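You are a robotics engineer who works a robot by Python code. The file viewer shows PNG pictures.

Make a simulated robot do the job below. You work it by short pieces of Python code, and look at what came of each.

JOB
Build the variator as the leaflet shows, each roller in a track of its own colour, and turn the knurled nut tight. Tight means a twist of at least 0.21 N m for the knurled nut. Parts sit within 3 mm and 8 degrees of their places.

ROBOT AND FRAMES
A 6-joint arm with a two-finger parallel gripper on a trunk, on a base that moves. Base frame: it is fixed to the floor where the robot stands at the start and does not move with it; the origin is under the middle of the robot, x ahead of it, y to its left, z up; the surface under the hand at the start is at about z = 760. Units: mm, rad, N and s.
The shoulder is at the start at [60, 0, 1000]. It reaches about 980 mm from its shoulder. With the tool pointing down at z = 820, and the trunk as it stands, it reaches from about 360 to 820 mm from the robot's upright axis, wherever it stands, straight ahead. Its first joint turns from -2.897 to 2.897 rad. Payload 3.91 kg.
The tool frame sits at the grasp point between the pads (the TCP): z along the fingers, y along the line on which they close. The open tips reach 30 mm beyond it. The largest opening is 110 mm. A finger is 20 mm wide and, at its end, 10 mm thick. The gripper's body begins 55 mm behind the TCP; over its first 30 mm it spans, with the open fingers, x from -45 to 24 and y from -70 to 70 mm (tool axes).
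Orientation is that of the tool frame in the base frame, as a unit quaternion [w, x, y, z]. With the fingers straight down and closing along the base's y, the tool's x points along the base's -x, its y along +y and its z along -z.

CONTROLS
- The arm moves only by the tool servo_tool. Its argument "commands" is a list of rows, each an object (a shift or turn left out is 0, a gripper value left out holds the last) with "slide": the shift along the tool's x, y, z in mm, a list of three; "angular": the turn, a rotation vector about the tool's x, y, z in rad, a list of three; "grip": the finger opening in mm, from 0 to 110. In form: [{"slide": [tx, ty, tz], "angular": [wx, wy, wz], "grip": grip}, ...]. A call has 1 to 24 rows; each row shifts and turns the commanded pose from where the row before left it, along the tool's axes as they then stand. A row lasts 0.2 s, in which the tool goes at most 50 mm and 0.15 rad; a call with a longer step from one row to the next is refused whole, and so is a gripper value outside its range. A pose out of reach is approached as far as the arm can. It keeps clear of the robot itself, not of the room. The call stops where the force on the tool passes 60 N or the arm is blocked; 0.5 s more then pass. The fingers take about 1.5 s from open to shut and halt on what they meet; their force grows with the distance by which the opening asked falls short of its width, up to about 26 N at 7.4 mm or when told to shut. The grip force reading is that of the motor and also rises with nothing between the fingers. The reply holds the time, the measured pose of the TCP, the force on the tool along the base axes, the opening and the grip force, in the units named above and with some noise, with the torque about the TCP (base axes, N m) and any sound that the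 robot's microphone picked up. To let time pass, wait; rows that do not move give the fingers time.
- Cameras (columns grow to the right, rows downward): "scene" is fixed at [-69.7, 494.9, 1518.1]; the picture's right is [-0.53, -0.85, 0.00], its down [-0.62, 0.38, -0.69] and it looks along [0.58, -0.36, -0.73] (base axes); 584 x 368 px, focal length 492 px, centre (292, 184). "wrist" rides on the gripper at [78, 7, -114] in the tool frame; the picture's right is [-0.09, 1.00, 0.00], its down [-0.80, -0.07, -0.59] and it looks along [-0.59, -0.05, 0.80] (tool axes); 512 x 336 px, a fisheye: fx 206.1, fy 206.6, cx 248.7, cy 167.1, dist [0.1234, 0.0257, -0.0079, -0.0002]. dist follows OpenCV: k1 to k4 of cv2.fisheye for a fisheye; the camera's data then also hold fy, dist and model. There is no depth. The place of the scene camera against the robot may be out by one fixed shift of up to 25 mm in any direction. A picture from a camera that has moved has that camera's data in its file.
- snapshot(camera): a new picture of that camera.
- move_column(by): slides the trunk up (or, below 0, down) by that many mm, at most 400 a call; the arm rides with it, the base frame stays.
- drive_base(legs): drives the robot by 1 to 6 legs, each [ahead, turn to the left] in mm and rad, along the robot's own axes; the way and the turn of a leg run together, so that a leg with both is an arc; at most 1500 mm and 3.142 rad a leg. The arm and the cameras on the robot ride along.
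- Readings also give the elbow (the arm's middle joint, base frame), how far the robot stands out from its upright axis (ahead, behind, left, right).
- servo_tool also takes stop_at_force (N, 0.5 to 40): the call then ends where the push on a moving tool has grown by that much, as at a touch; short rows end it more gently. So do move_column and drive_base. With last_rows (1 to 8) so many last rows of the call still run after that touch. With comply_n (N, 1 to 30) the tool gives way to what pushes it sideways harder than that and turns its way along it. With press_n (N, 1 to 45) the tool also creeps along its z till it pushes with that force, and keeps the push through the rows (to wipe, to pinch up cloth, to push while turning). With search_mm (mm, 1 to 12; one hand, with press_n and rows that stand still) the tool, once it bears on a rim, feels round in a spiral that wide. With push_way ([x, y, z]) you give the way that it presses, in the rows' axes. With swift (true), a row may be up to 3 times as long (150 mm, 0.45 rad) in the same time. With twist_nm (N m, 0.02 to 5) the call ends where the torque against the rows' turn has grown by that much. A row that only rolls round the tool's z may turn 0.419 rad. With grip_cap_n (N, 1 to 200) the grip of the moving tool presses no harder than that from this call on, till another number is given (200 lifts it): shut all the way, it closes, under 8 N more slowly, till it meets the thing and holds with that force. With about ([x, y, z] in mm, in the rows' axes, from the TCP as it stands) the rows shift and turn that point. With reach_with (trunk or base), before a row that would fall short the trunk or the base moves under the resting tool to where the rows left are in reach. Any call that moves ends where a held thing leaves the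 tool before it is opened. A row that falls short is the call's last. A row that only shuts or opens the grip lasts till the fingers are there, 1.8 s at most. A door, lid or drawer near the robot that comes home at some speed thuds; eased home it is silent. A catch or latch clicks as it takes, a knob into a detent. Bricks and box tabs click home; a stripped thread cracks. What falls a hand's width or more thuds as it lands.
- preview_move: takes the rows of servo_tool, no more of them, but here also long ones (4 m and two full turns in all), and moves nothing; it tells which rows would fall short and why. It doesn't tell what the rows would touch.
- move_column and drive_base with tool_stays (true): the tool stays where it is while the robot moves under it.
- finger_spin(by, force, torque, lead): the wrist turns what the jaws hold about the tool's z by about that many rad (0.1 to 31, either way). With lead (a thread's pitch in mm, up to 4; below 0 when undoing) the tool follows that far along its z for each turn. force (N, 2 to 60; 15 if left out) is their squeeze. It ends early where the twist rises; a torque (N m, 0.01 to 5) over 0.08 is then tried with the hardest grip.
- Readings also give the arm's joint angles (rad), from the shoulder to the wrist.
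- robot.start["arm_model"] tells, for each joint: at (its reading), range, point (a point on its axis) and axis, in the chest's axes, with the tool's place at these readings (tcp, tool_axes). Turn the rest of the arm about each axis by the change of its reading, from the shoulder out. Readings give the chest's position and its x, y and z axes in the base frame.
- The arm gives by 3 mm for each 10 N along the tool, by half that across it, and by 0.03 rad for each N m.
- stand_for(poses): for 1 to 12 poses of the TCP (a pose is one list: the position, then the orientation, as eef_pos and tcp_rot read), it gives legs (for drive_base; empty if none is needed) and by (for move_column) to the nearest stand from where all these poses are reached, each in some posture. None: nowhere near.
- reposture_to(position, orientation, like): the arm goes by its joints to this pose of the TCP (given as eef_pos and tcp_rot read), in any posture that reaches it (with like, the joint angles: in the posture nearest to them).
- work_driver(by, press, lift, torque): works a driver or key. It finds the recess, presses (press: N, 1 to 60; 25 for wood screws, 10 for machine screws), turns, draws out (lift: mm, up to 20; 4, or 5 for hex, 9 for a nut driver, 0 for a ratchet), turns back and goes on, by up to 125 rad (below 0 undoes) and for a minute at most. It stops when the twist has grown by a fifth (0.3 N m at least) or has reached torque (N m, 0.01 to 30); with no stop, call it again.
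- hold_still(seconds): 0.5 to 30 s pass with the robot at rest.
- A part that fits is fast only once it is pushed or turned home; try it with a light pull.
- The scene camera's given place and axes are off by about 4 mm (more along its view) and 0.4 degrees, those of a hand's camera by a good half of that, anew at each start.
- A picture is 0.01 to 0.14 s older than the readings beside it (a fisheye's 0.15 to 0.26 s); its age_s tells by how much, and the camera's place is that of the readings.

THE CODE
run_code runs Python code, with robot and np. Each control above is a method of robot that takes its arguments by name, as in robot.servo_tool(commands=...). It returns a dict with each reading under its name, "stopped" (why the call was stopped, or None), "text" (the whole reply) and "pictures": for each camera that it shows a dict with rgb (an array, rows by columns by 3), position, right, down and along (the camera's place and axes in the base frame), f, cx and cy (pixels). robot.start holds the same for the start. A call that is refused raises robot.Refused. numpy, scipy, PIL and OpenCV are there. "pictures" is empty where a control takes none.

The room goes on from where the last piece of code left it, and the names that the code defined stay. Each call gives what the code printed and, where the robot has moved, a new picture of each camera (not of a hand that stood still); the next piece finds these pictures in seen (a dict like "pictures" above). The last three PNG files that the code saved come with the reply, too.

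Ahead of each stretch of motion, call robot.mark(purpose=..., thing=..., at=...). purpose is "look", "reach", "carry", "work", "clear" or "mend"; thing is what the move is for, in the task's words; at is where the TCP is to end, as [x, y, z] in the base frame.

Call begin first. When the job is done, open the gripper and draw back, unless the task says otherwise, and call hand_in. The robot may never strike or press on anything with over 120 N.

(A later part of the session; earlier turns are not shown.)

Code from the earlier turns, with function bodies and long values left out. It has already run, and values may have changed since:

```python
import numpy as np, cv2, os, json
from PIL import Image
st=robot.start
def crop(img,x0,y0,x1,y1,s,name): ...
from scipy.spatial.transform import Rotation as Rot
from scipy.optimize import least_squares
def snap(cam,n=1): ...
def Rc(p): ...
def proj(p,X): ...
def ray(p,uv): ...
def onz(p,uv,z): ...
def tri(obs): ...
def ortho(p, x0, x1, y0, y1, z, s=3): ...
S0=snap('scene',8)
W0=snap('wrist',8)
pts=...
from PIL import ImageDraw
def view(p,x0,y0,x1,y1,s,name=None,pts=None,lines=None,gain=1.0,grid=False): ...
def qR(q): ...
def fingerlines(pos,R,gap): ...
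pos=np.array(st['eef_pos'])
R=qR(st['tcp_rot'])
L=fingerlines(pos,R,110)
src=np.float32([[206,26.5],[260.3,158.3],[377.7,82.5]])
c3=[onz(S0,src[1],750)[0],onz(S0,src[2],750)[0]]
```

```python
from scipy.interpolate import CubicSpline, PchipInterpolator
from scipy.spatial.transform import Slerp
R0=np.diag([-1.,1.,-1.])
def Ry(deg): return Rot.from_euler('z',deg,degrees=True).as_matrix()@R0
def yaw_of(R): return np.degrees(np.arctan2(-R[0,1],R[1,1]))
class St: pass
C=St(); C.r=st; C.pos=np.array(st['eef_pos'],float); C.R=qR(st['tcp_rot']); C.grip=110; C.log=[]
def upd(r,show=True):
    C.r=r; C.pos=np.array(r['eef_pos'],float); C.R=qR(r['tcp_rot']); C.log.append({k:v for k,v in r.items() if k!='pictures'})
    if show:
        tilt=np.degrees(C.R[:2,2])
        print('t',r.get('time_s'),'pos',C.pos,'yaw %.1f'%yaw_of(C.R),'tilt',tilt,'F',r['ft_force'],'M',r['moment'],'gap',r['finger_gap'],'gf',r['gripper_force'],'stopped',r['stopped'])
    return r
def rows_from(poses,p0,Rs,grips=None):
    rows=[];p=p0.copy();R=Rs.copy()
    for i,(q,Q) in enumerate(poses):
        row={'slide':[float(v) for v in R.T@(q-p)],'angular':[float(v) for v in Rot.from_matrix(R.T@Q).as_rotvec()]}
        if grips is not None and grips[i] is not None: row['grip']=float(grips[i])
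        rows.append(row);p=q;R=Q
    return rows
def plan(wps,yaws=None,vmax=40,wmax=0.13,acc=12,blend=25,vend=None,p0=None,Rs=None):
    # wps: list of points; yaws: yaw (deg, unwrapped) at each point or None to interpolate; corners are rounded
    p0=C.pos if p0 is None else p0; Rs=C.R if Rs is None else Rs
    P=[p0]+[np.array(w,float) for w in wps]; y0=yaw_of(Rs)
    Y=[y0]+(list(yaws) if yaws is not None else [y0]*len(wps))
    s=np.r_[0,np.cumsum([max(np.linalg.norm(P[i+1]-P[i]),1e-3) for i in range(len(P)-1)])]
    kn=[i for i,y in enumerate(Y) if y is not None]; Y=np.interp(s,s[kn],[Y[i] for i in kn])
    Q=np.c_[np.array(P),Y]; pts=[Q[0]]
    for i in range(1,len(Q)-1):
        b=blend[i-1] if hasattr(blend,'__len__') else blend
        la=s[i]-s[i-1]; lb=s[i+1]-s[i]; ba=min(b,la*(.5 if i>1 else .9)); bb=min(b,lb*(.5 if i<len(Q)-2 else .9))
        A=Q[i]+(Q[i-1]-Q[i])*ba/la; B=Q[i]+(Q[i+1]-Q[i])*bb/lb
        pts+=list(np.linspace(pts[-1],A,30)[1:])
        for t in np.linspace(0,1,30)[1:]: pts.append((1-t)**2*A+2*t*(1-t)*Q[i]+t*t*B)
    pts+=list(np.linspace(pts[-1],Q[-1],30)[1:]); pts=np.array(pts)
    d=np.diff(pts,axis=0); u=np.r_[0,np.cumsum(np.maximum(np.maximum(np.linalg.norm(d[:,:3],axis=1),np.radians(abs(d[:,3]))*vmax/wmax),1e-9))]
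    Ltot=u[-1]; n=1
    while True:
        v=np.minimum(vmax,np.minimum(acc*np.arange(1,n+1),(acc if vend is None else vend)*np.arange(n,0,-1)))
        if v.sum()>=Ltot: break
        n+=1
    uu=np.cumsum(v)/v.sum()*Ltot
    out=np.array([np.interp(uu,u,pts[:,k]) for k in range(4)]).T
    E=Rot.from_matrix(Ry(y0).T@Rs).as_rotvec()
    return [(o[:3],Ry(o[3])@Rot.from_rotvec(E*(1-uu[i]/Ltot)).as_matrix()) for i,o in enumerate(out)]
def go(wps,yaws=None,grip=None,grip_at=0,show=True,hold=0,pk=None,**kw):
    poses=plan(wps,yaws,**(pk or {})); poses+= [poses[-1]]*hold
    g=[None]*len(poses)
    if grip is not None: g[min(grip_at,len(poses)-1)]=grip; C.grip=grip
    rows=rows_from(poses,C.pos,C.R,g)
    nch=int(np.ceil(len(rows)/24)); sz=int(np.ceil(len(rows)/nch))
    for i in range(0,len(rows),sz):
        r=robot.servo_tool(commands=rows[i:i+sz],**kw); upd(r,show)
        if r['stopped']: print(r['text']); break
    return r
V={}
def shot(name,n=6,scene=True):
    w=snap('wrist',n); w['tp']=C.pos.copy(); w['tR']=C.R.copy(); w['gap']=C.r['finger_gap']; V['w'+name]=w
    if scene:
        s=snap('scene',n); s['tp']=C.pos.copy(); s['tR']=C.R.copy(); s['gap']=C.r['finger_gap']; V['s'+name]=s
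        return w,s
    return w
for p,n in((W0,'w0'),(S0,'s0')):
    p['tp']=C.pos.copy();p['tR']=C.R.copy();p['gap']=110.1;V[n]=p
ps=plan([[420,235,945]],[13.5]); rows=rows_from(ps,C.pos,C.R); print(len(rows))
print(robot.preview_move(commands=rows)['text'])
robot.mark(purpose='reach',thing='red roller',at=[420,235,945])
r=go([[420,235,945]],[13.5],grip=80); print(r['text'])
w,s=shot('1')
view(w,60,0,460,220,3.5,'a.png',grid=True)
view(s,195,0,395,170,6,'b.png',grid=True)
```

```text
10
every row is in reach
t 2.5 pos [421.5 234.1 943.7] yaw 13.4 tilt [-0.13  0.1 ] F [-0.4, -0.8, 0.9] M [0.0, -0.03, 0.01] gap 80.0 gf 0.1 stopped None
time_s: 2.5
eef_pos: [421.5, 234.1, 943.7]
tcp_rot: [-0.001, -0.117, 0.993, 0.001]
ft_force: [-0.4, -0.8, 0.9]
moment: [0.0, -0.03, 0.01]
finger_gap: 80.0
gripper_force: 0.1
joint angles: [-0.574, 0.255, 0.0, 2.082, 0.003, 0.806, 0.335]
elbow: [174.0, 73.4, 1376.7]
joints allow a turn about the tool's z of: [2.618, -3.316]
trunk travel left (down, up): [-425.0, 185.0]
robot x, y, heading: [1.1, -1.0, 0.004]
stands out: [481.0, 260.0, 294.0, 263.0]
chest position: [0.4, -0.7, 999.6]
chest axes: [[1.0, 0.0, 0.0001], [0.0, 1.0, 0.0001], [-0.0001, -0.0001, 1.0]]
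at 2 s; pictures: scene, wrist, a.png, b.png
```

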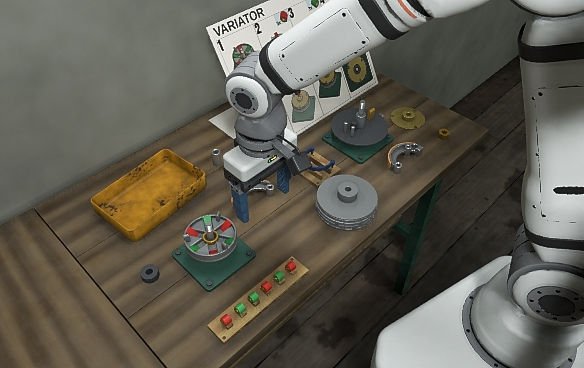

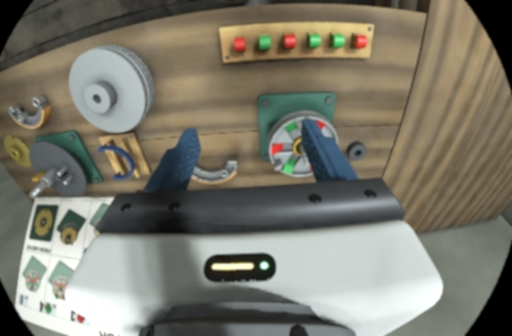

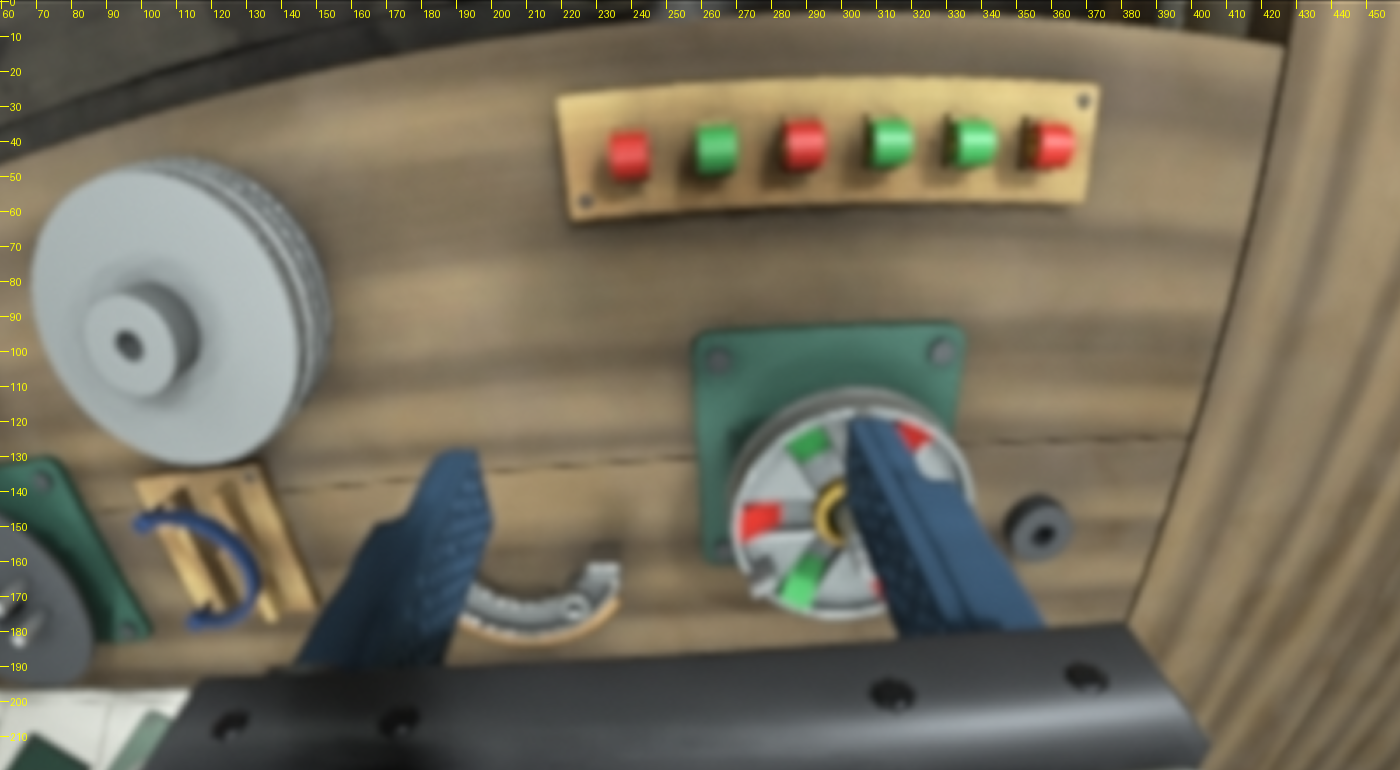

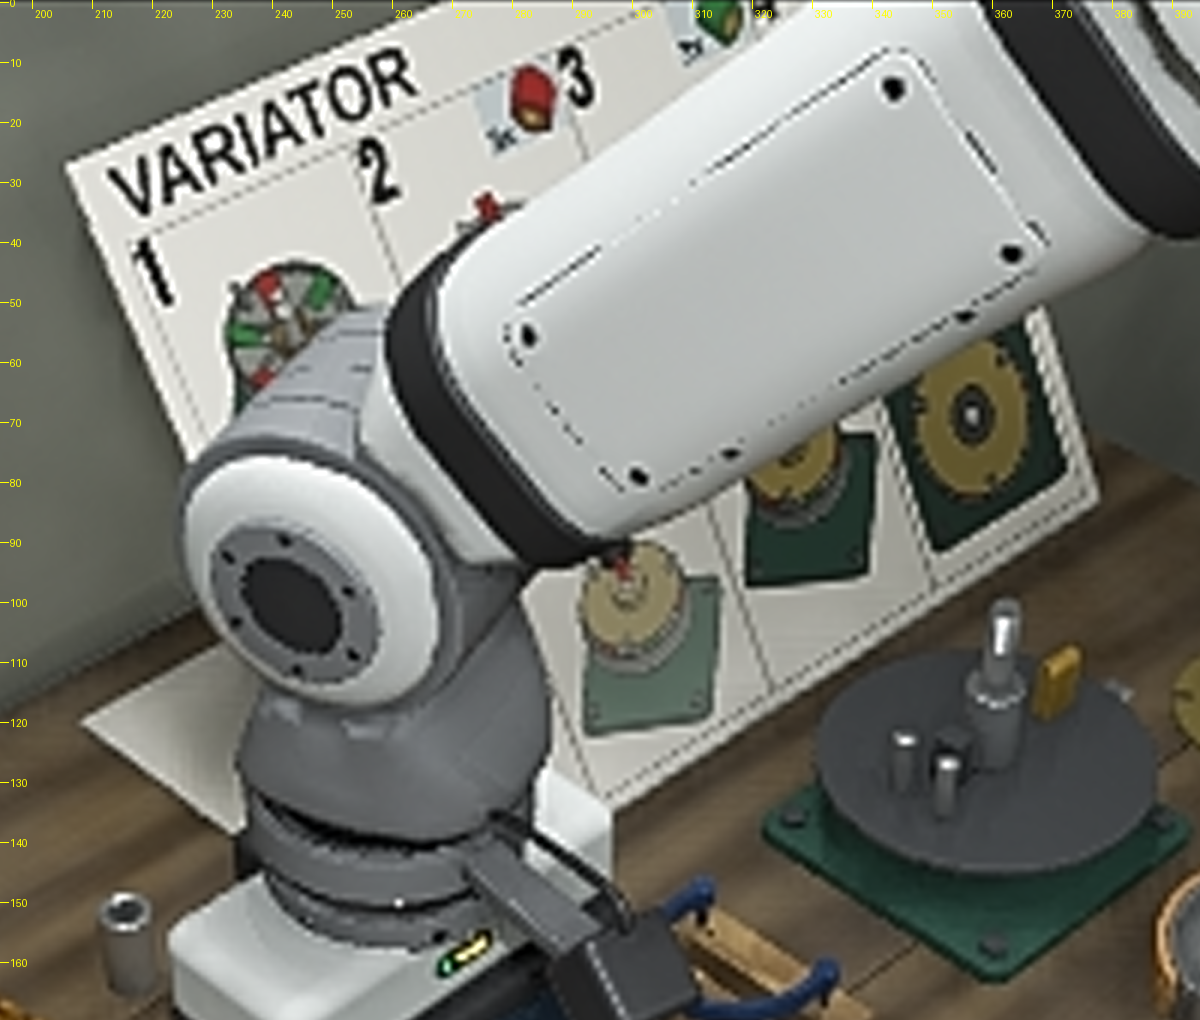

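```python
w=V['w1'];s=V['s1']
def pinview(p,look,up,f,size=(1000,800),gain=1.0):
    z=np.array(look,float)-p['position'];z/=np.linalg.norm(z);x=np.cross(z,up);x/=np.linalg.norm(x);y=np.cross(z,x)
    U,Vv=np.meshgrid(np.arange(size[0])-size[0]/2,np.arange(size[1])-size[1]/2)
    D=U.ravel()[:,None]*x/f+Vv.ravel()[:,None]*y/f+z
    uv=proj(p,p['position']+D*100).astype(np.float32)
    im=cv2.remap(p['avg'].astype(np.float32)*gain,uv[:,0].reshape(U.shape),uv[:,1].reshape(U.shape),cv2.INTER_CUBIC)
    return Image.fromarray(np.clip(im,0,255).astype(np.uint8))
pinview(w,[780,-130,900],[0,0,1],1400).save('a.png')
view(w,210,10,390,190,7,'b.png',grid=True)
view(s,215,130,335,250,10,'c.png',grid=True,gain=1.4,lines=[proj(s,l) for l in fingerlines(C.pos,C.R,80)])
```

```text
at 2 s; pictures: a.png, b.png, c.png
```

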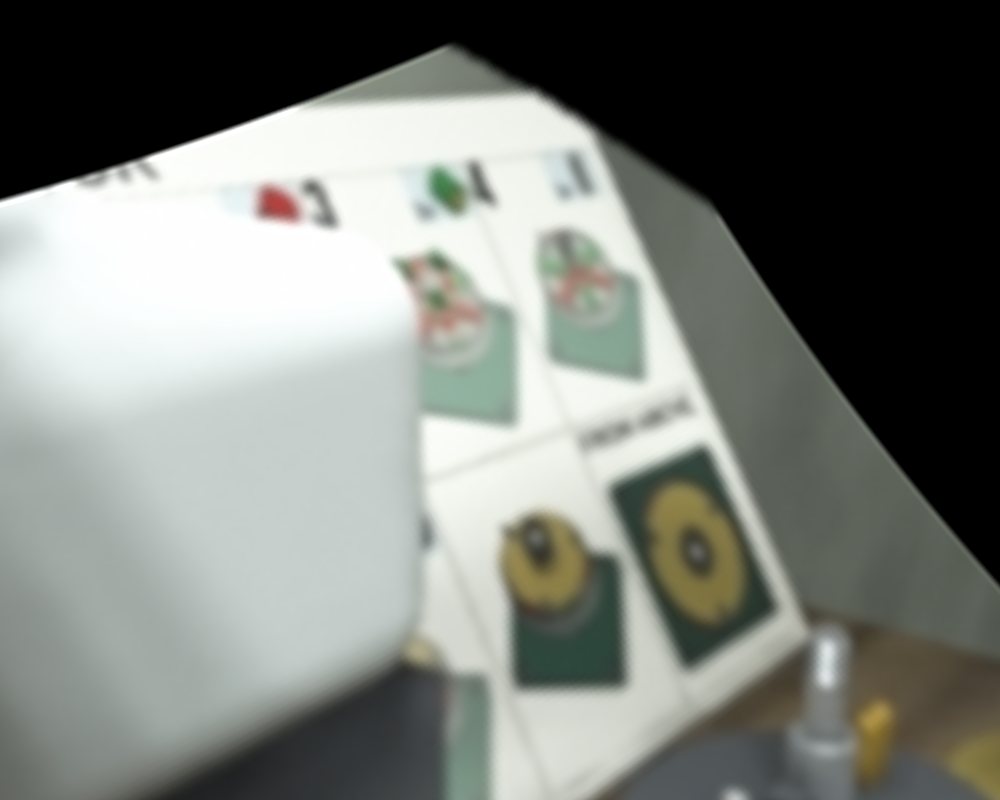

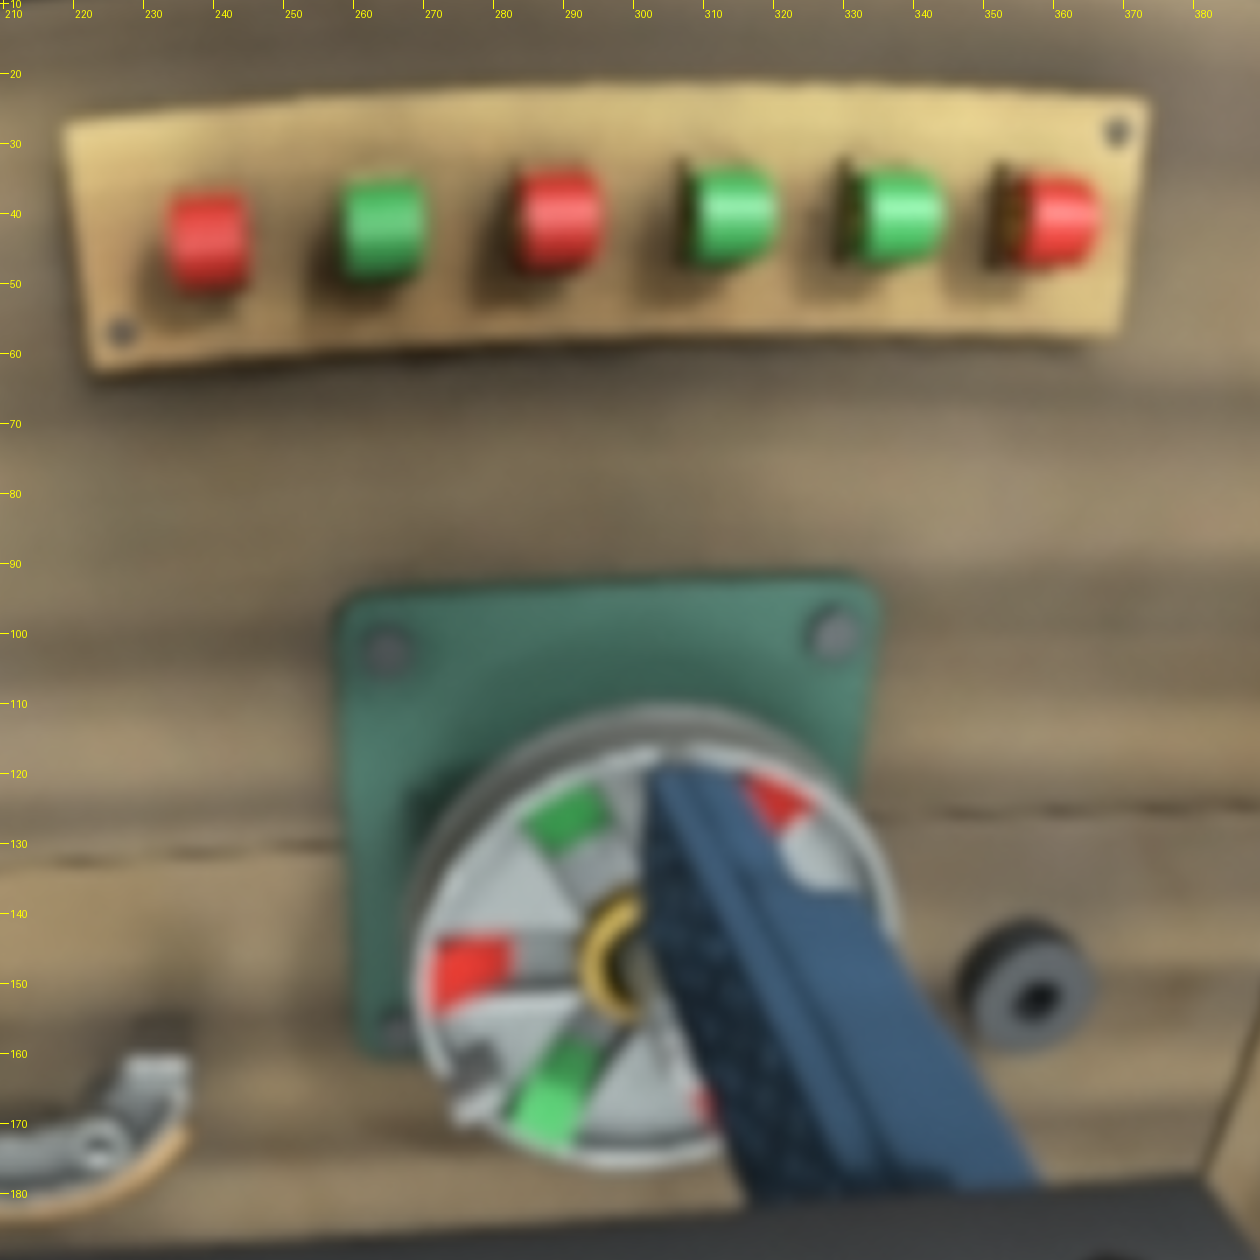

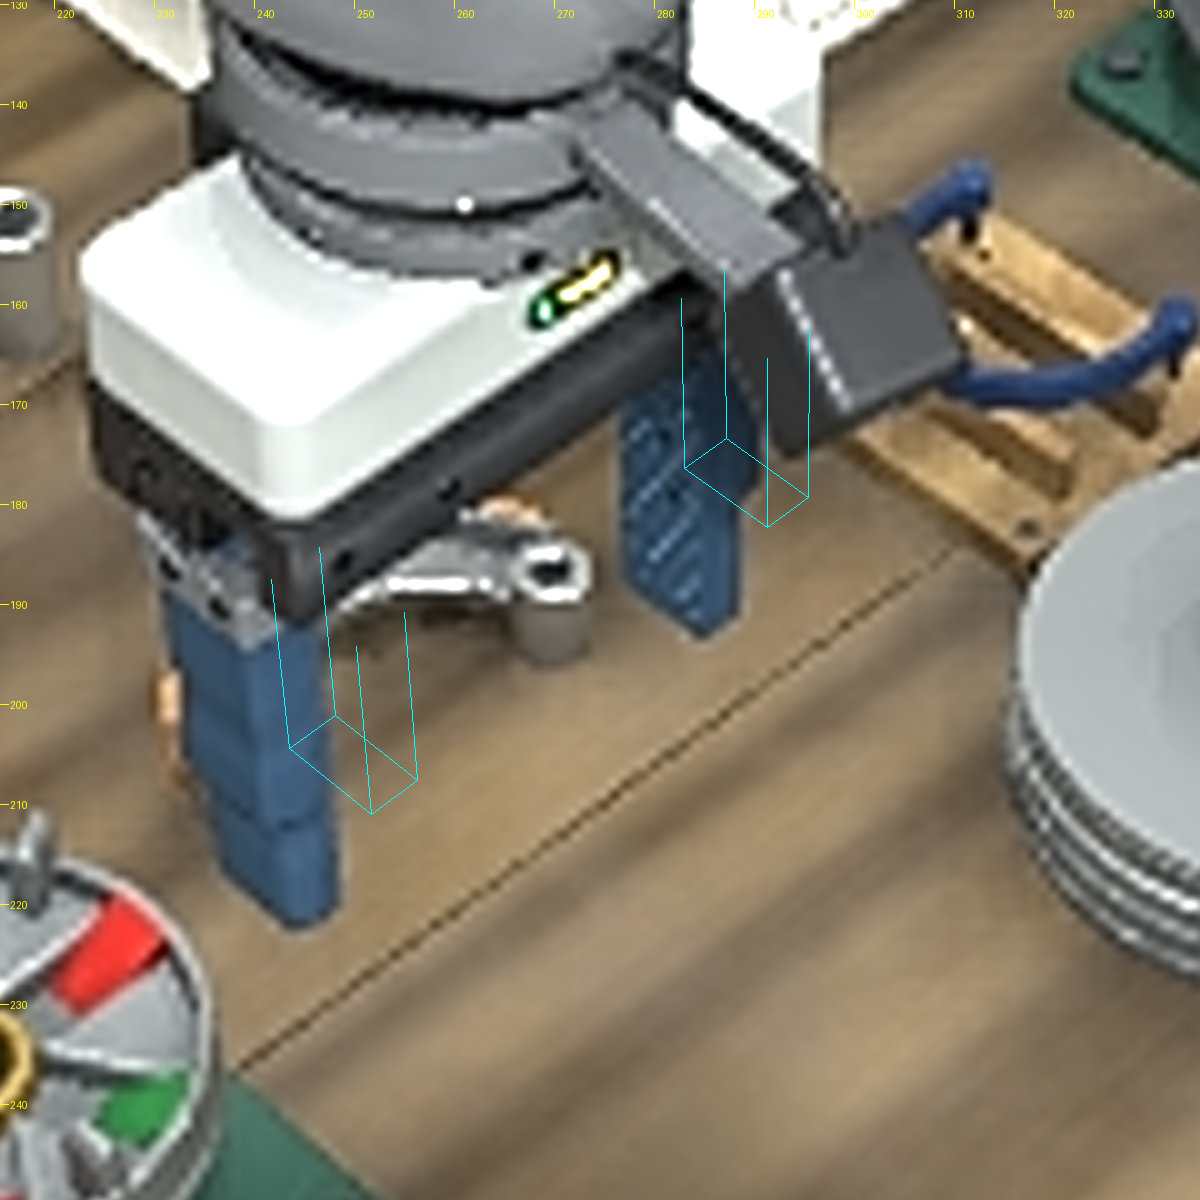

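```python
def blob(p,uv,rad=2.5,sign=-1,ch=None):
    g=p['avg'].mean(2) if ch is None else ch(p['avg'])
    s=8; u,v=uv
    for it in range(8):
        t=np.arange(-rad*1.3,rad*1.3+1e-6,1/s); X,Y=np.meshgrid(t,t); rr=np.hypot(X,Y)
        P=cv2.remap(g.astype(np.float32),(X+u).astype(np.float32),(Y+v).astype(np.float32),cv2.INTER_CUBIC)*sign
        ring=(rr>rad)&(rr<rad*1.3); bg=np.median(P[ring]); pk=P[rr<rad].max()
        Wt=np.clip(P-(bg+.45*(pk-bg)),0,None)*(rr<rad)
        u+= (Wt*X).sum()/Wt.sum(); v+=(Wt*Y).sum()/Wt.sum()
    return np.array([u,v])
ng=lambda a:a[...,0]-a[...,1]*0.85
OBS={}
def add(name,vw,uv,sig=0.4,rad=None,**k):
    uv=np.array(uv,float)
    if rad:
        q=blob(V[vw],uv,rad,**k)
        if np.linalg.norm(q-uv)>1.5: print('moved',name,vw,uv,q)
        uv=q
    OBS.setdefault(name,{})[vw]=(uv,sig)
add('rs1','s0',(223.7,337.3),.3,2.5);add('rs1','w0',(413.2,3.8),.5);add('rs1','w1',(369.1,28.4),.3,2.5)
add('rs2','s0',(291.6,258.8),.3,2.2);add('rs2','w0',(334.8,34.5),.4);add('rs2','w1',(226.9,57.0),.3,2.5)
add('bB','s0',(208.7,282.5),.4);add('bB','w0',(396.4,52.3),.5);add('bB','w1',(328.6,100.1),.4)
add('bC','s0',(248.4,252.4),.4);add('bC','w0',(359.1,60.8),.5);add('bC','w1',(264.9,102.6),.4)
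add('nut','s0',(149.3,271.6),.4,3.2);add('nut','w0',(418.4,85.8),.4,2.5);add('nut','w1',(357.6,152.1),.4,3.5)
add('drum','s0',(347.6,189),.3,3.5);add('drum','w0',(259,68.6),.4,3.5);add('drum','w1',(96.4,98.2),.4,5)
add('srs','s0',(317.4,182.3),.3,1.8);add('srs','w1',(131,136),.5,2.)
add('bb1','s0',(360.2,157.1),.5);add('bb1','w0',(214.3,110.5),.6);add('bb1','w1',(71.8,137),.7)
add('shoe','s0',(269.7,186.5),.4,2.5);add('shoe','w0',(308.3,112.5),.4,2.5)
add('plate','s0',(408,114.3),.4,2.5);add('plate','w0',(149,139.5),.5,2.2)
add('gnut','s0',(443.8,131.8),.4,2.5);add('gnut','w0',(128,108.3),.5,2.2)
add('bush','s0',(215.5,151.4),.4,2.2);add('bush','w0',(324.5,162.5),.5,1.8)
add('ring','s0',(210.1,236.2),.4);add('ring','w0',(390.2,82.2),.7)
for k,v in OBS.items(): print(k,{a:b[0] for a,b in v.items()})
TOOLOBS=[('s0',[10,65,30],(345,79.3),.7),('s0',[10,-55,30],(405.3,57.5),.7),('s1',[10,50,30],(244.3,223.2),.7),('s1',[10,-40,30],(284.7,194.2),.7)]
TOBS={}
def addt(name,vw,uv,sig=.4,rad=None,**k):
    uv=np.array(uv,float)
    if rad: uv=blob(V[vw],uv,rad,**k)
    TOBS.setdefault(name,{})[vw]=(uv,sig)
for n,uv in zip('ABCD',[(370,193),(314,198),(173,206),(125,207)]): addt(n,'w0',uv,.8)
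for n,uv in zip('ABCD',[(366.7,22.7),(378.5,19),(406.4,10),(417,6.7)]): addt(n,'s0',uv,.4)
addt('A','s1',(249,185.6));addt('B','s1',(259.6,178.6))
CAL=np.zeros(12)
def cal(p,x=None):
    x=CAL if x is None else x; q=dict(p); M=Rc(p)
    if p.get('model')=='fisheye':
        tR=p['tR']; q['position']=p['position']+tR@x[6:9]; M=M@Rot.from_rotvec(tR@x[9:12]).as_matrix().T
    else:
        q['position']=p['position']+x[0:3]; M=M@Rot.from_rotvec(x[3:6]).as_matrix().T
    q['right'],q['down'],q['along']=M; return q
PT={}
EXTRA=[]
def BA(verbose=True):
    global CAL,PT,TP
    names=[k for k in OBS if len(OBS[k])>1]
    X0=[tri([(cal(V[a]),b[0]) for a,b in OBS[k].items()])[0] for k in names]
    x0=np.r_[CAL,[24,-60,60,30],np.ravel(X0)]
    def res(x,det=False):
        cs={a:cal(V[a],x) for a in V}; out=[];D=[]
        for i,k in enumerate(names):
            X=x[16+3*i:19+3*i]
            for a,(uv,sg) in OBS[k].items():
                e=proj(cs[a],X)[0]-uv; out+=list(e/sg); D.append((k,a,e))
        for a,t,uv,sg in TOOLOBS:
            e=proj(cs[a],V[a]['tp']+V[a]['tR']@np.array(t,float))[0]-uv; out+=list(e/sg); D.append(('tool',a,e))
        tp={'A':[x[12],x[14],x[13]],'B':[x[12],x[15],x[13]],'C':[x[12],-x[15],x[13]],'D':[x[12],-x[14],x[13]]}
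        for k in TOBS:
            for a,(uv,sg) in TOBS[k].items():
                e=proj(cs[a],V[a]['tp']+V[a]['tR']@np.array(tp[k]))[0]-uv; out+=list(e/sg); D.append((k,a,e))
        for f in EXTRA: out+=list(f(x,cs,{k:x[16+3*i:19+3*i] for i,k in enumerate(names)}))
        out+=list(x[0:3]/15)+list(x[3:6]/0.005)+list(x[6:9]/2)+list(x[9:12]/0.003)
        return D if det else np.array(out)
    so=least_squares(res,x0,loss='soft_l1',x_scale=np.r_[[1]*3,[.002]*3,[1]*3,[.002]*3,np.ones(len(x0)-12)])
    CAL=so.x[:12].copy(); PT={k:so.x[16+3*i:19+3*i] for i,k in enumerate(names)}
    sd=np.sqrt(np.diag(np.linalg.inv(so.jac.T@so.jac)))
    print('cost',so.cost,'scene',CAL[:3],np.degrees(CAL[3:6]),'wrist',CAL[6:9],np.degrees(CAL[9:12]),'bar',so.x[12:16]); print('sd',sd[:3],np.degrees(sd[3:6]),sd[6:9],np.degrees(sd[9:12]))
    for i,k in enumerate(names): print(k,PT[k],sd[16+3*i:19+3*i])
    if verbose:
        for k,a,e in res(so.x,True):
            if np.abs(e).max()>.6: print('  res',k,a,e)
BA()
```

```text
rs1 {'s0': array([223.8 , 337.28]), 'w0': array([413.2,   3.8]), 'w1': array([369.13,  28.53])}
rs2 {'s0': array([291.43, 259.39]), 'w0': array([334.8,  34.5]), 'w1': array([227.35,  57.04])}
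bB {'s0': array([208.7, 282.5]), 'w0': array([396.4,  52.3]), 'w1': array([328.6, 100.1])}
bC {'s0': array([248.4, 252.4]), 'w0': array([359.1,  60.8]), 'w1': array([264.9, 102.6])}
nut {'s0': array([149.15, 271.  ]), 'w0': array([418.46,  86.  ]), 'w1': array([357.87, 152.35])}
drum {'s0': array([347.81, 188.78]), 'w0': array([258.75,  68.44]), 'w1': array([96.33, 98.02])}
srs {'s0': array([317.38, 182.4 ]), 'w1': array([130.7 , 135.85])}
bb1 {'s0': array([360.2, 157.1]), 'w0': array([214.3, 110.5]), 'w1': array([ 71.8, 137. ])}
shoe {'s0': array([269.64, 186.75]), 'w0': array([308.45, 112.56])}
plate {'s0': array([408.14, 113.98]), 'w0': array([149.22, 139.38])}
gnut {'s0': array([443.87, 131.83]), 'w0': array([127.93, 108.17])}
bush {'s0': array([215.6 , 151.58]), 'w0': array([325.18, 162.68])}
ring {'s0': array([210.1, 236.2]), 'w0': array([390.2,  82.2])}
cost 14.234059380406766 scene [ 12.11 -14.79  17.71] [ 0.01  0.54 -0.17] wrist [-3.36  0.81 -1.01] [ 0.15 -0.13 -0.11] bar [ 23.02 -64.86  46.04  25.27]
sd [2.64 2.66 2.06] [0.15 0.17 0.16] [1.25 0.3  1.19] [0.1  0.16 0.14]
rs1 [312.1  378.02 770.36] [1.16 0.76 1.66]
rs2 [385.31 201.84 767.44] [1.31 0.76 2.15]
bB [419.05 354.07 770.4 ] [1.41 0.93 2.06]
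bC [440.05 262.53 769.32] [1.49 0.73 2.19]
nut [494.49 436.45 775.29] [1.57 1.09 1.98]
drum [442.72  34.23 812.73] [1.49 0.93 1.83]
srs [522.1   51.37 769.32] [6.11 5.   8.68]
bb1 [540.82 -78.27 763.85] [2.37 1.95 2.97]
shoe [558.06 148.12 777.9 ] [1.95 1.08 2.43]
plate [ 603.56 -275.69  760.77] [4.63 4.95 6.28]
gnut [ 506.75 -303.01  761.71] [3.22 4.15 5.04]
bush [699.75 202.54 792.03] [2.72 1.35 2.84]
ring [475.59 318.79 819.18] [1.85 0.97 2.33]
  res tool s0 [-0.62  0.91]
  res tool s1 [ 0.89 -0.53]
  res tool s1 [ 0.24 -0.98]
at 2 s; pictures: none, as the robot has not moved
```

```python
EXTRA[:]=[lambda x,cs,P:[(P['rs1'][2]-P['rs2'][2])/.3,(P['bB'][2]-P['bC'][2])/.3,(P['bb1'][2]-P['bC'][2])/1.]]
BA()
def circ(c,r,ax=(0,0,1),n=60,a0=0,a1=360):
    ax=np.array(ax,float);ax/=np.linalg.norm(ax)
    e1=np.array([1.,0,0]) if abs(ax[2])>.9 else np.array([0,0,1.]); e1=e1-ax*(e1@ax);e1/=np.linalg.norm(e1);e2=np.cross(ax,e1)
    t=np.radians(np.linspace(a0,a1,n+1))[:,None]; return np.array(c,float)+r*(np.cos(t)*e1+np.sin(t)*e2)
def cyl(p,c,ax,r,l):
    ax=np.array(ax,float);ax/=np.linalg.norm(ax);c=np.array(c,float)
    A=proj(p,circ(c+ax*l/2,r,ax));B=proj(p,circ(c-ax*l/2,r,ax))
    H=cv2.convexHull(np.vstack([A,B]).astype(np.float32))[:,0]; return [np.vstack([H,H[:1]]),A,B]
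def colcent(p,uv,red,rad=9):
    a=p['avg']; R_,G_,B_=a[...,0],a[...,1],a[...,2]
    m=((R_-G_)/(R_+G_+20)-.2)/.1 if red else ((G_-R_)/(R_+G_+20)-.02)/.1
    Y,X=np.mgrid[:a.shape[0],:a.shape[1]]; m=np.clip(m,0,1)*(np.hypot(X-uv[0],Y-uv[1])<rad)
    return np.array([(m*X).sum(),(m*Y).sum()])/m.sum()
sa=[(290.3,266),(278.3,275.7),(266,286),(253,296.7),(239.5,307.7),(225.7,319.5)]
wa=[(239.3,44),(264.5,42),(289.6,41),(314.5,40.5),(338.5,40.5),(361.5,41)]
isred=[1,0,1,0,0,1]
RO=[]
for a,b,rd in zip(sa,wa,isred):
    a2=colcent(V['s0'],a,rd,8);b2=colcent(V['w1'],b,rd,11)
    X,e=tri([(cal(V['s0']),a2),(cal(V['w1']),b2)]);RO.append(X);print(a2,b2,X,e)
RO=np.array(RO);d=RO[-1]-RO[0];print(np.degrees(np.arctan2(-d[0],d[1])),np.linalg.norm(d)/5)
ax=np.array([d[0],d[1],0]);ax/=np.linalg.norm(ax)
s=cal(V['s0']);w=cal(V['w1'])
view(s,205,250,315,345,11,'a.png',gain=1.3,lines=sum([cyl(s,c,ax,8,14) for c in RO],[]))
view(w,210,15,380,70,8,'b.png',lines=sum([cyl(w,c,ax,8,14) for c in RO],[]))
view(s,175,203,245,268,17,'c.png',gain=1.3,grid=True)
```

```text
cost 17.49453049155592 scene [ 10.98 -13.65  16.98] [-0.07  0.47 -0.17] wrist [-3.08  0.91 -1.11] [ 0.2  -0.14 -0.08] bar [ 23.18 -64.86  46.16  25.34]
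sd [2.69 2.74 2.12] [0.16 0.18 0.16] [1.27 0.3  1.19] [0.1  0.16 0.13]
rs1 [311.96 378.1  769.53] [1.2  0.8  1.73]
rs2 [384.66 202.   769.44] [1.28 0.67 1.75]
bB [419.28 354.25 769.09] [1.39 0.88 1.88]
bC [440.   262.34 769.05] [1.45 0.74 1.88]
nut [494.54 436.38 774.87] [1.58 1.11 2.  ]
drum [442.46  34.02 812.99] [1.51 0.94 1.83]
srs [520.61  52.22 771.53] [6.06 4.99 8.6 ]
bb1 [538.19 -75.94 768.46] [2.16 1.97 2.14]
shoe [558.05 147.82 777.89] [1.95 1.07 2.41]
plate [ 602.34 -274.81  763.  ] [4.7  5.11 6.43]
gnut [ 505.9  -302.31  763.6 ] [3.2  4.21 5.09]
bush [700.03 202.26 791.91] [2.7  1.34 2.82]
ring [475.63 318.7  818.82] [1.87 0.98 2.34]
  res rs2 w0 [ 0.95 -0.34]
  res bb1 w0 [ 0.68 -0.45]
  res tool s0 [-0.66  0.85]
  res tool s0 [-0.72 -0.22]
  res tool s1 [ 0.86 -0.71]
  res tool s1 [ 0.19 -1.07]
  res B s1 [-0.09 -0.69]
[290.61 265.73] [239.32  44.24] [365.44 215.8  783.32] [array([-0.2, -0. ]), array([-0.2, -0.2])]
[278.9  275.45] [264.1  42.3] [358.45 244.86 784.53] [array([-0.3, -0. ]), array([-0.3, -0.4])]
[266.19 285.92] [289.15  41.17] [351.82 274.58 784.46] [array([-0.2, -0.1]), array([-0.2, -0.3])]
[253.52 296.6 ] [313.85  40.39] [344.59 303.89 785.47] [array([-0.3, -0.1]), array([-0.2, -0.4])]
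[240.07 307.68] [337.71  40.49] [337.78 333.4  785.96] [array([-0.3, -0.1]), array([-0.2, -0.4])]
[225.93 319.36] [360.01  41.37] [331.39 363.08 785.12] [array([-0.2, -0.1]), array([-0.1, -0.3])]
13.018284019289002 30.234750211847476
at 2 s; pictures: a.png, b.png, c.png
```

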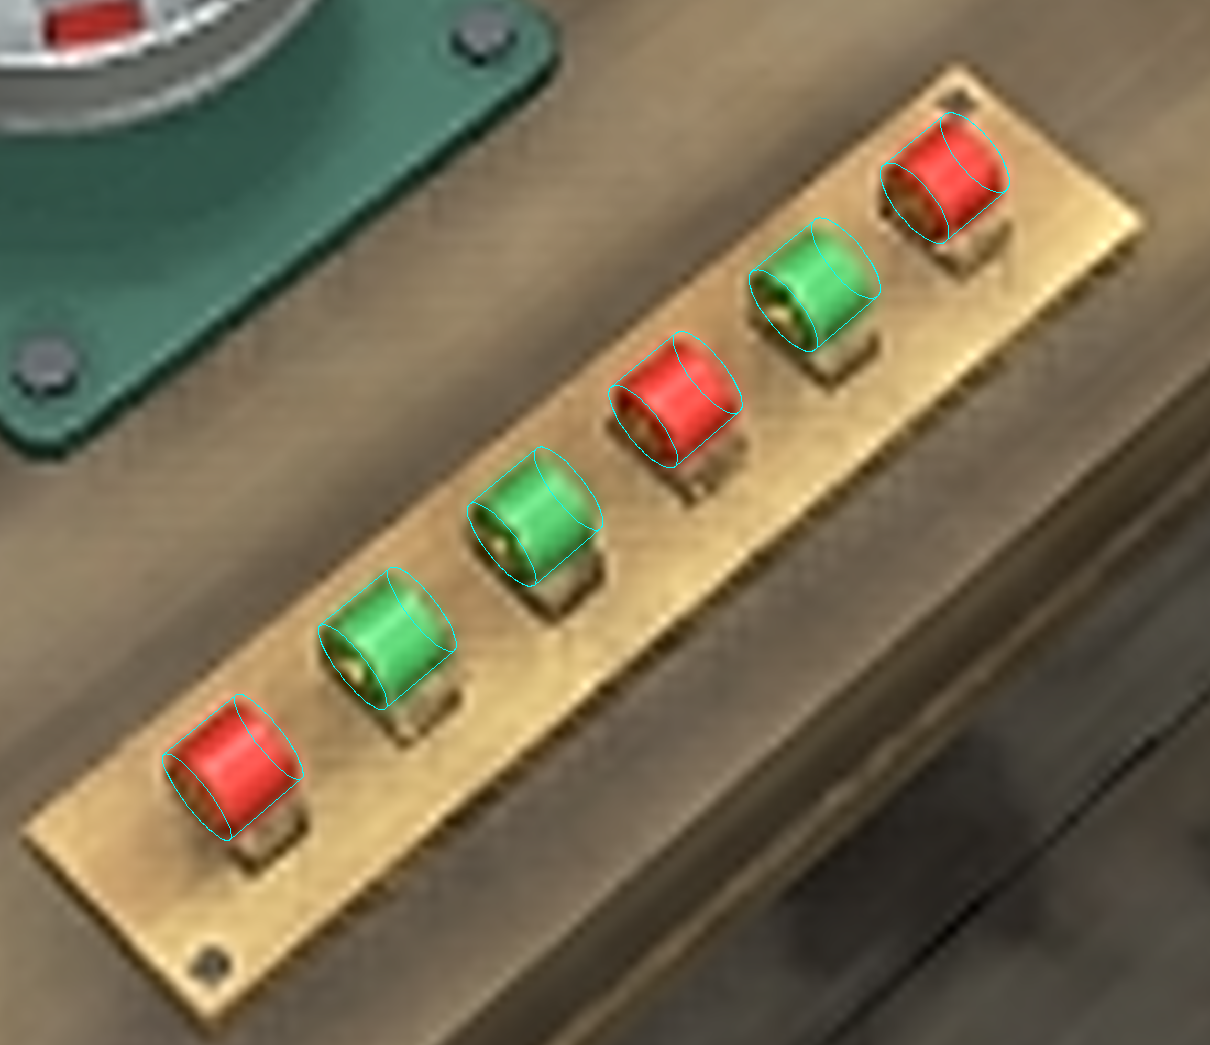

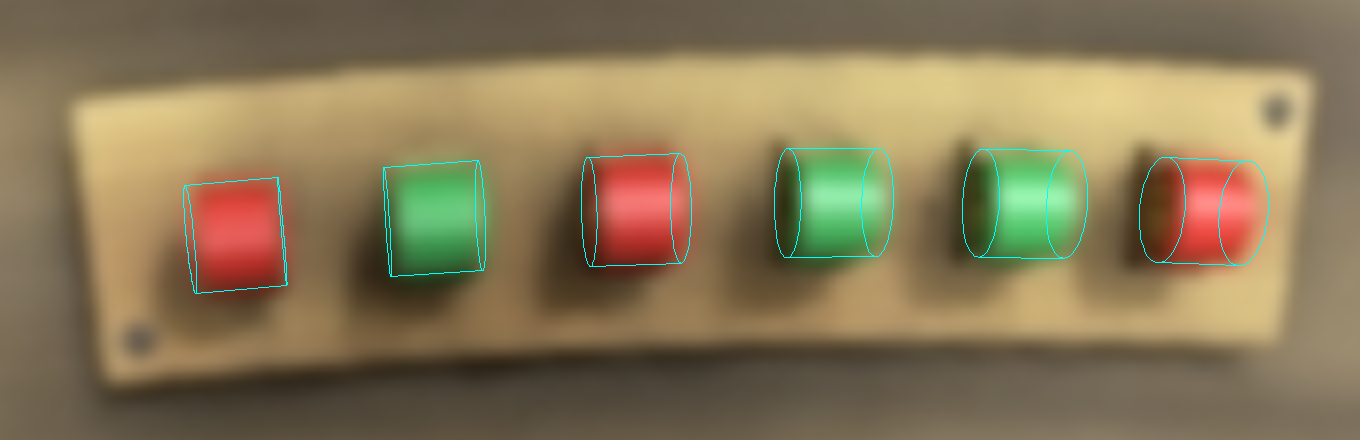

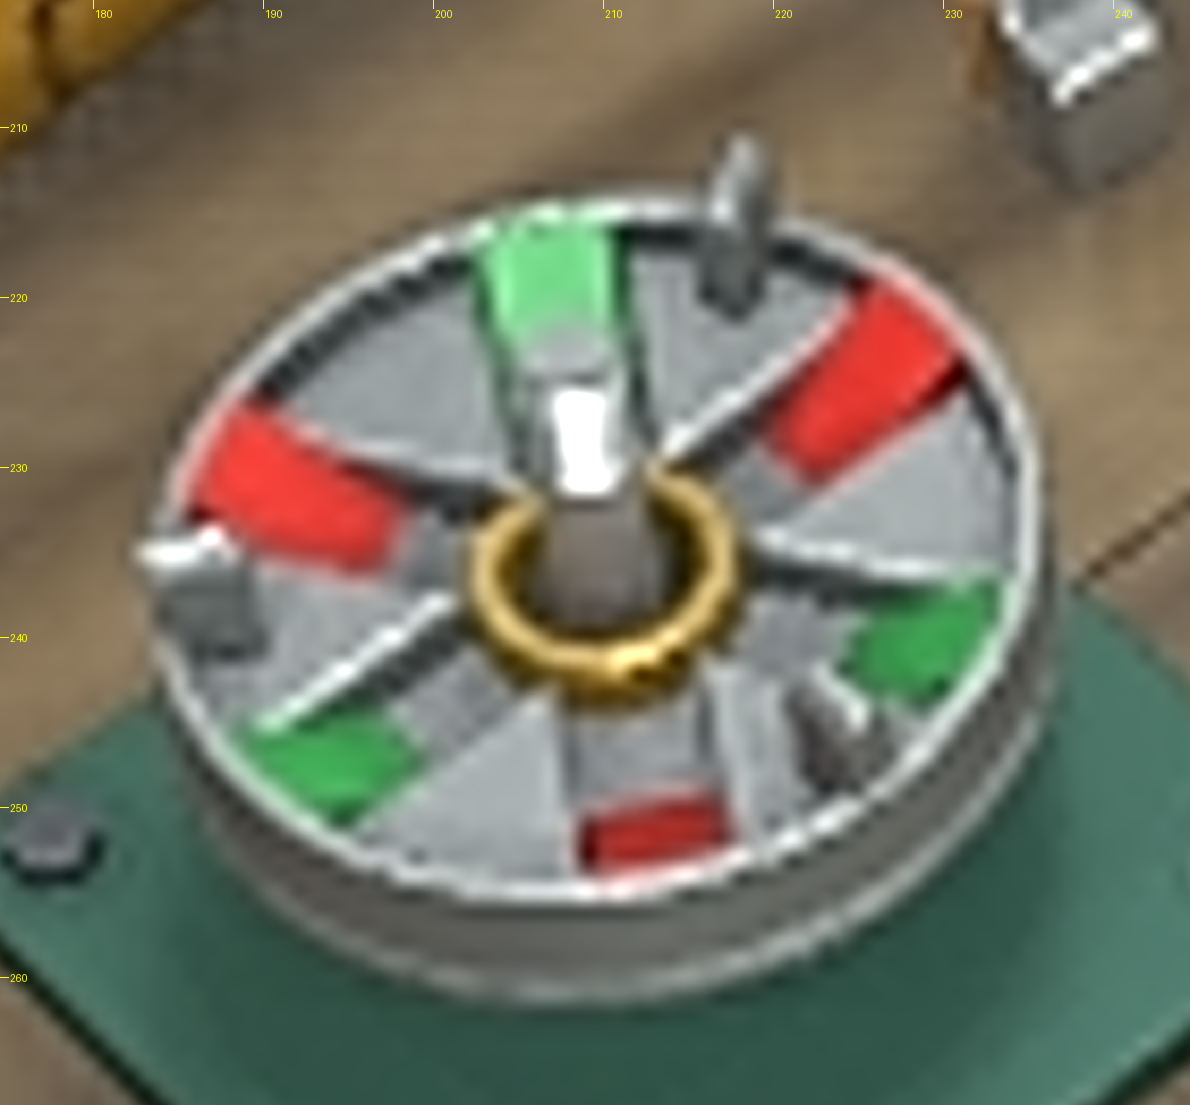

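```python
def samp(p,uv,ch=None):
    g=(p['avg'].mean(2) if ch is None else ch(p['avg'])).astype(np.float32); uv=np.array(uv,np.float32)
    return cv2.remap(g,uv[:,0][None],uv[:,1][None],cv2.INTER_CUBIC)[0]
def ridge(p,c,r,angs,span=3,mode='max',ch=None):
    out=[]
    for a in angs:
        t=np.linspace(-span,span,61); d=np.array([np.cos(np.radians(a)),np.sin(np.radians(a)),0])
        uv=proj(p,np.array(c)+(r+t)[:,None]*d); g=samp(p,uv,ch)
        if mode=='fall': g=-np.gradient(g)
        if mode=='rise': g=np.gradient(g)
        i=np.argmax(g)
        if 2<i<58: out.append(uv[i])
    return np.array(out)
def fitcirc(obs,c,r,fix={}):
    def un(x):
        x=x.copy()
        for k,v in fix.items(): x[k]=v
        return x
    def res(x):
        x=un(x); return np.concatenate([np.linalg.norm(onz(p,uv,x[2])[:,:2]-x[:2],axis=1)-x[3] for p,uv in obs])
    so=least_squares(res,np.r_[c,r],loss='soft_l1',f_scale=.4); return un(so.x),np.std(so.fun)
s=cal(V['s0']);w=cal(V['w1']);w0=cal(V['w0'])
c=np.array([475.6,318.7,822]);r=44
for it in range(3):
    e1=ridge(s,c,r,range(0,360,6),3.5);e2=ridge(w,c,r,list(range(-150,-55,5))+list(range(-25,10,5))+list(range(115,150,5)),3.5)
    x,sd=fitcirc([(s,e1),(w,e2)],c,r);c=x[:3];r=x[3];print(x,sd)
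rimc,rimr=c,r
c2=np.array([475.6,318.7,819]);r2=12
gold=lambda a:a[...,0]
for it in range(3):
    e3=ridge(s,c2,r2,list(range(20,310,10)),3,ch=gold);e4=ridge(w,c2,r2,list(range(-150,-20,10)),3,ch=gold)
    x,sd=fitcirc([(s,e3),(w,e4)],c2,r2);c2=x[:3];r2=x[3];print(x,sd)
view(s,175,203,245,268,15,'a.png',gain=1.3,pts=np.vstack([e1,e3]),lines=[proj(s,circ(c,r)),proj(s,circ(c2,r2))])
view(w,255,100,345,185,12,'b.png',pts=np.vstack([e2,e4]),lines=[proj(w,circ(c,r)),proj(w,circ(c2,r2))],grid=True)
Image.fromarray(np.hstack([ortho(q,c[0]-55,c[0]+55,c[1]-55,c[1]+55,816,5.5) for q in(s,w,w0)])).save('c.png')
```

```text
[474.98 318.52 825.43  45.22] 0.7507393387274777
[475.2  318.59 825.48  45.37] 0.6082190773896313
[475.23 318.61 825.47  45.41] 0.5594204057176797
[475.72 318.44 819.96  12.46] 0.27292988590271094
[475.78 318.43 819.86  12.45] 0.2551472567619704
[475.76 318.45 819.83  12.43] 0.2477679075209558
at 2 s; pictures: a.png, b.png, c.png
```

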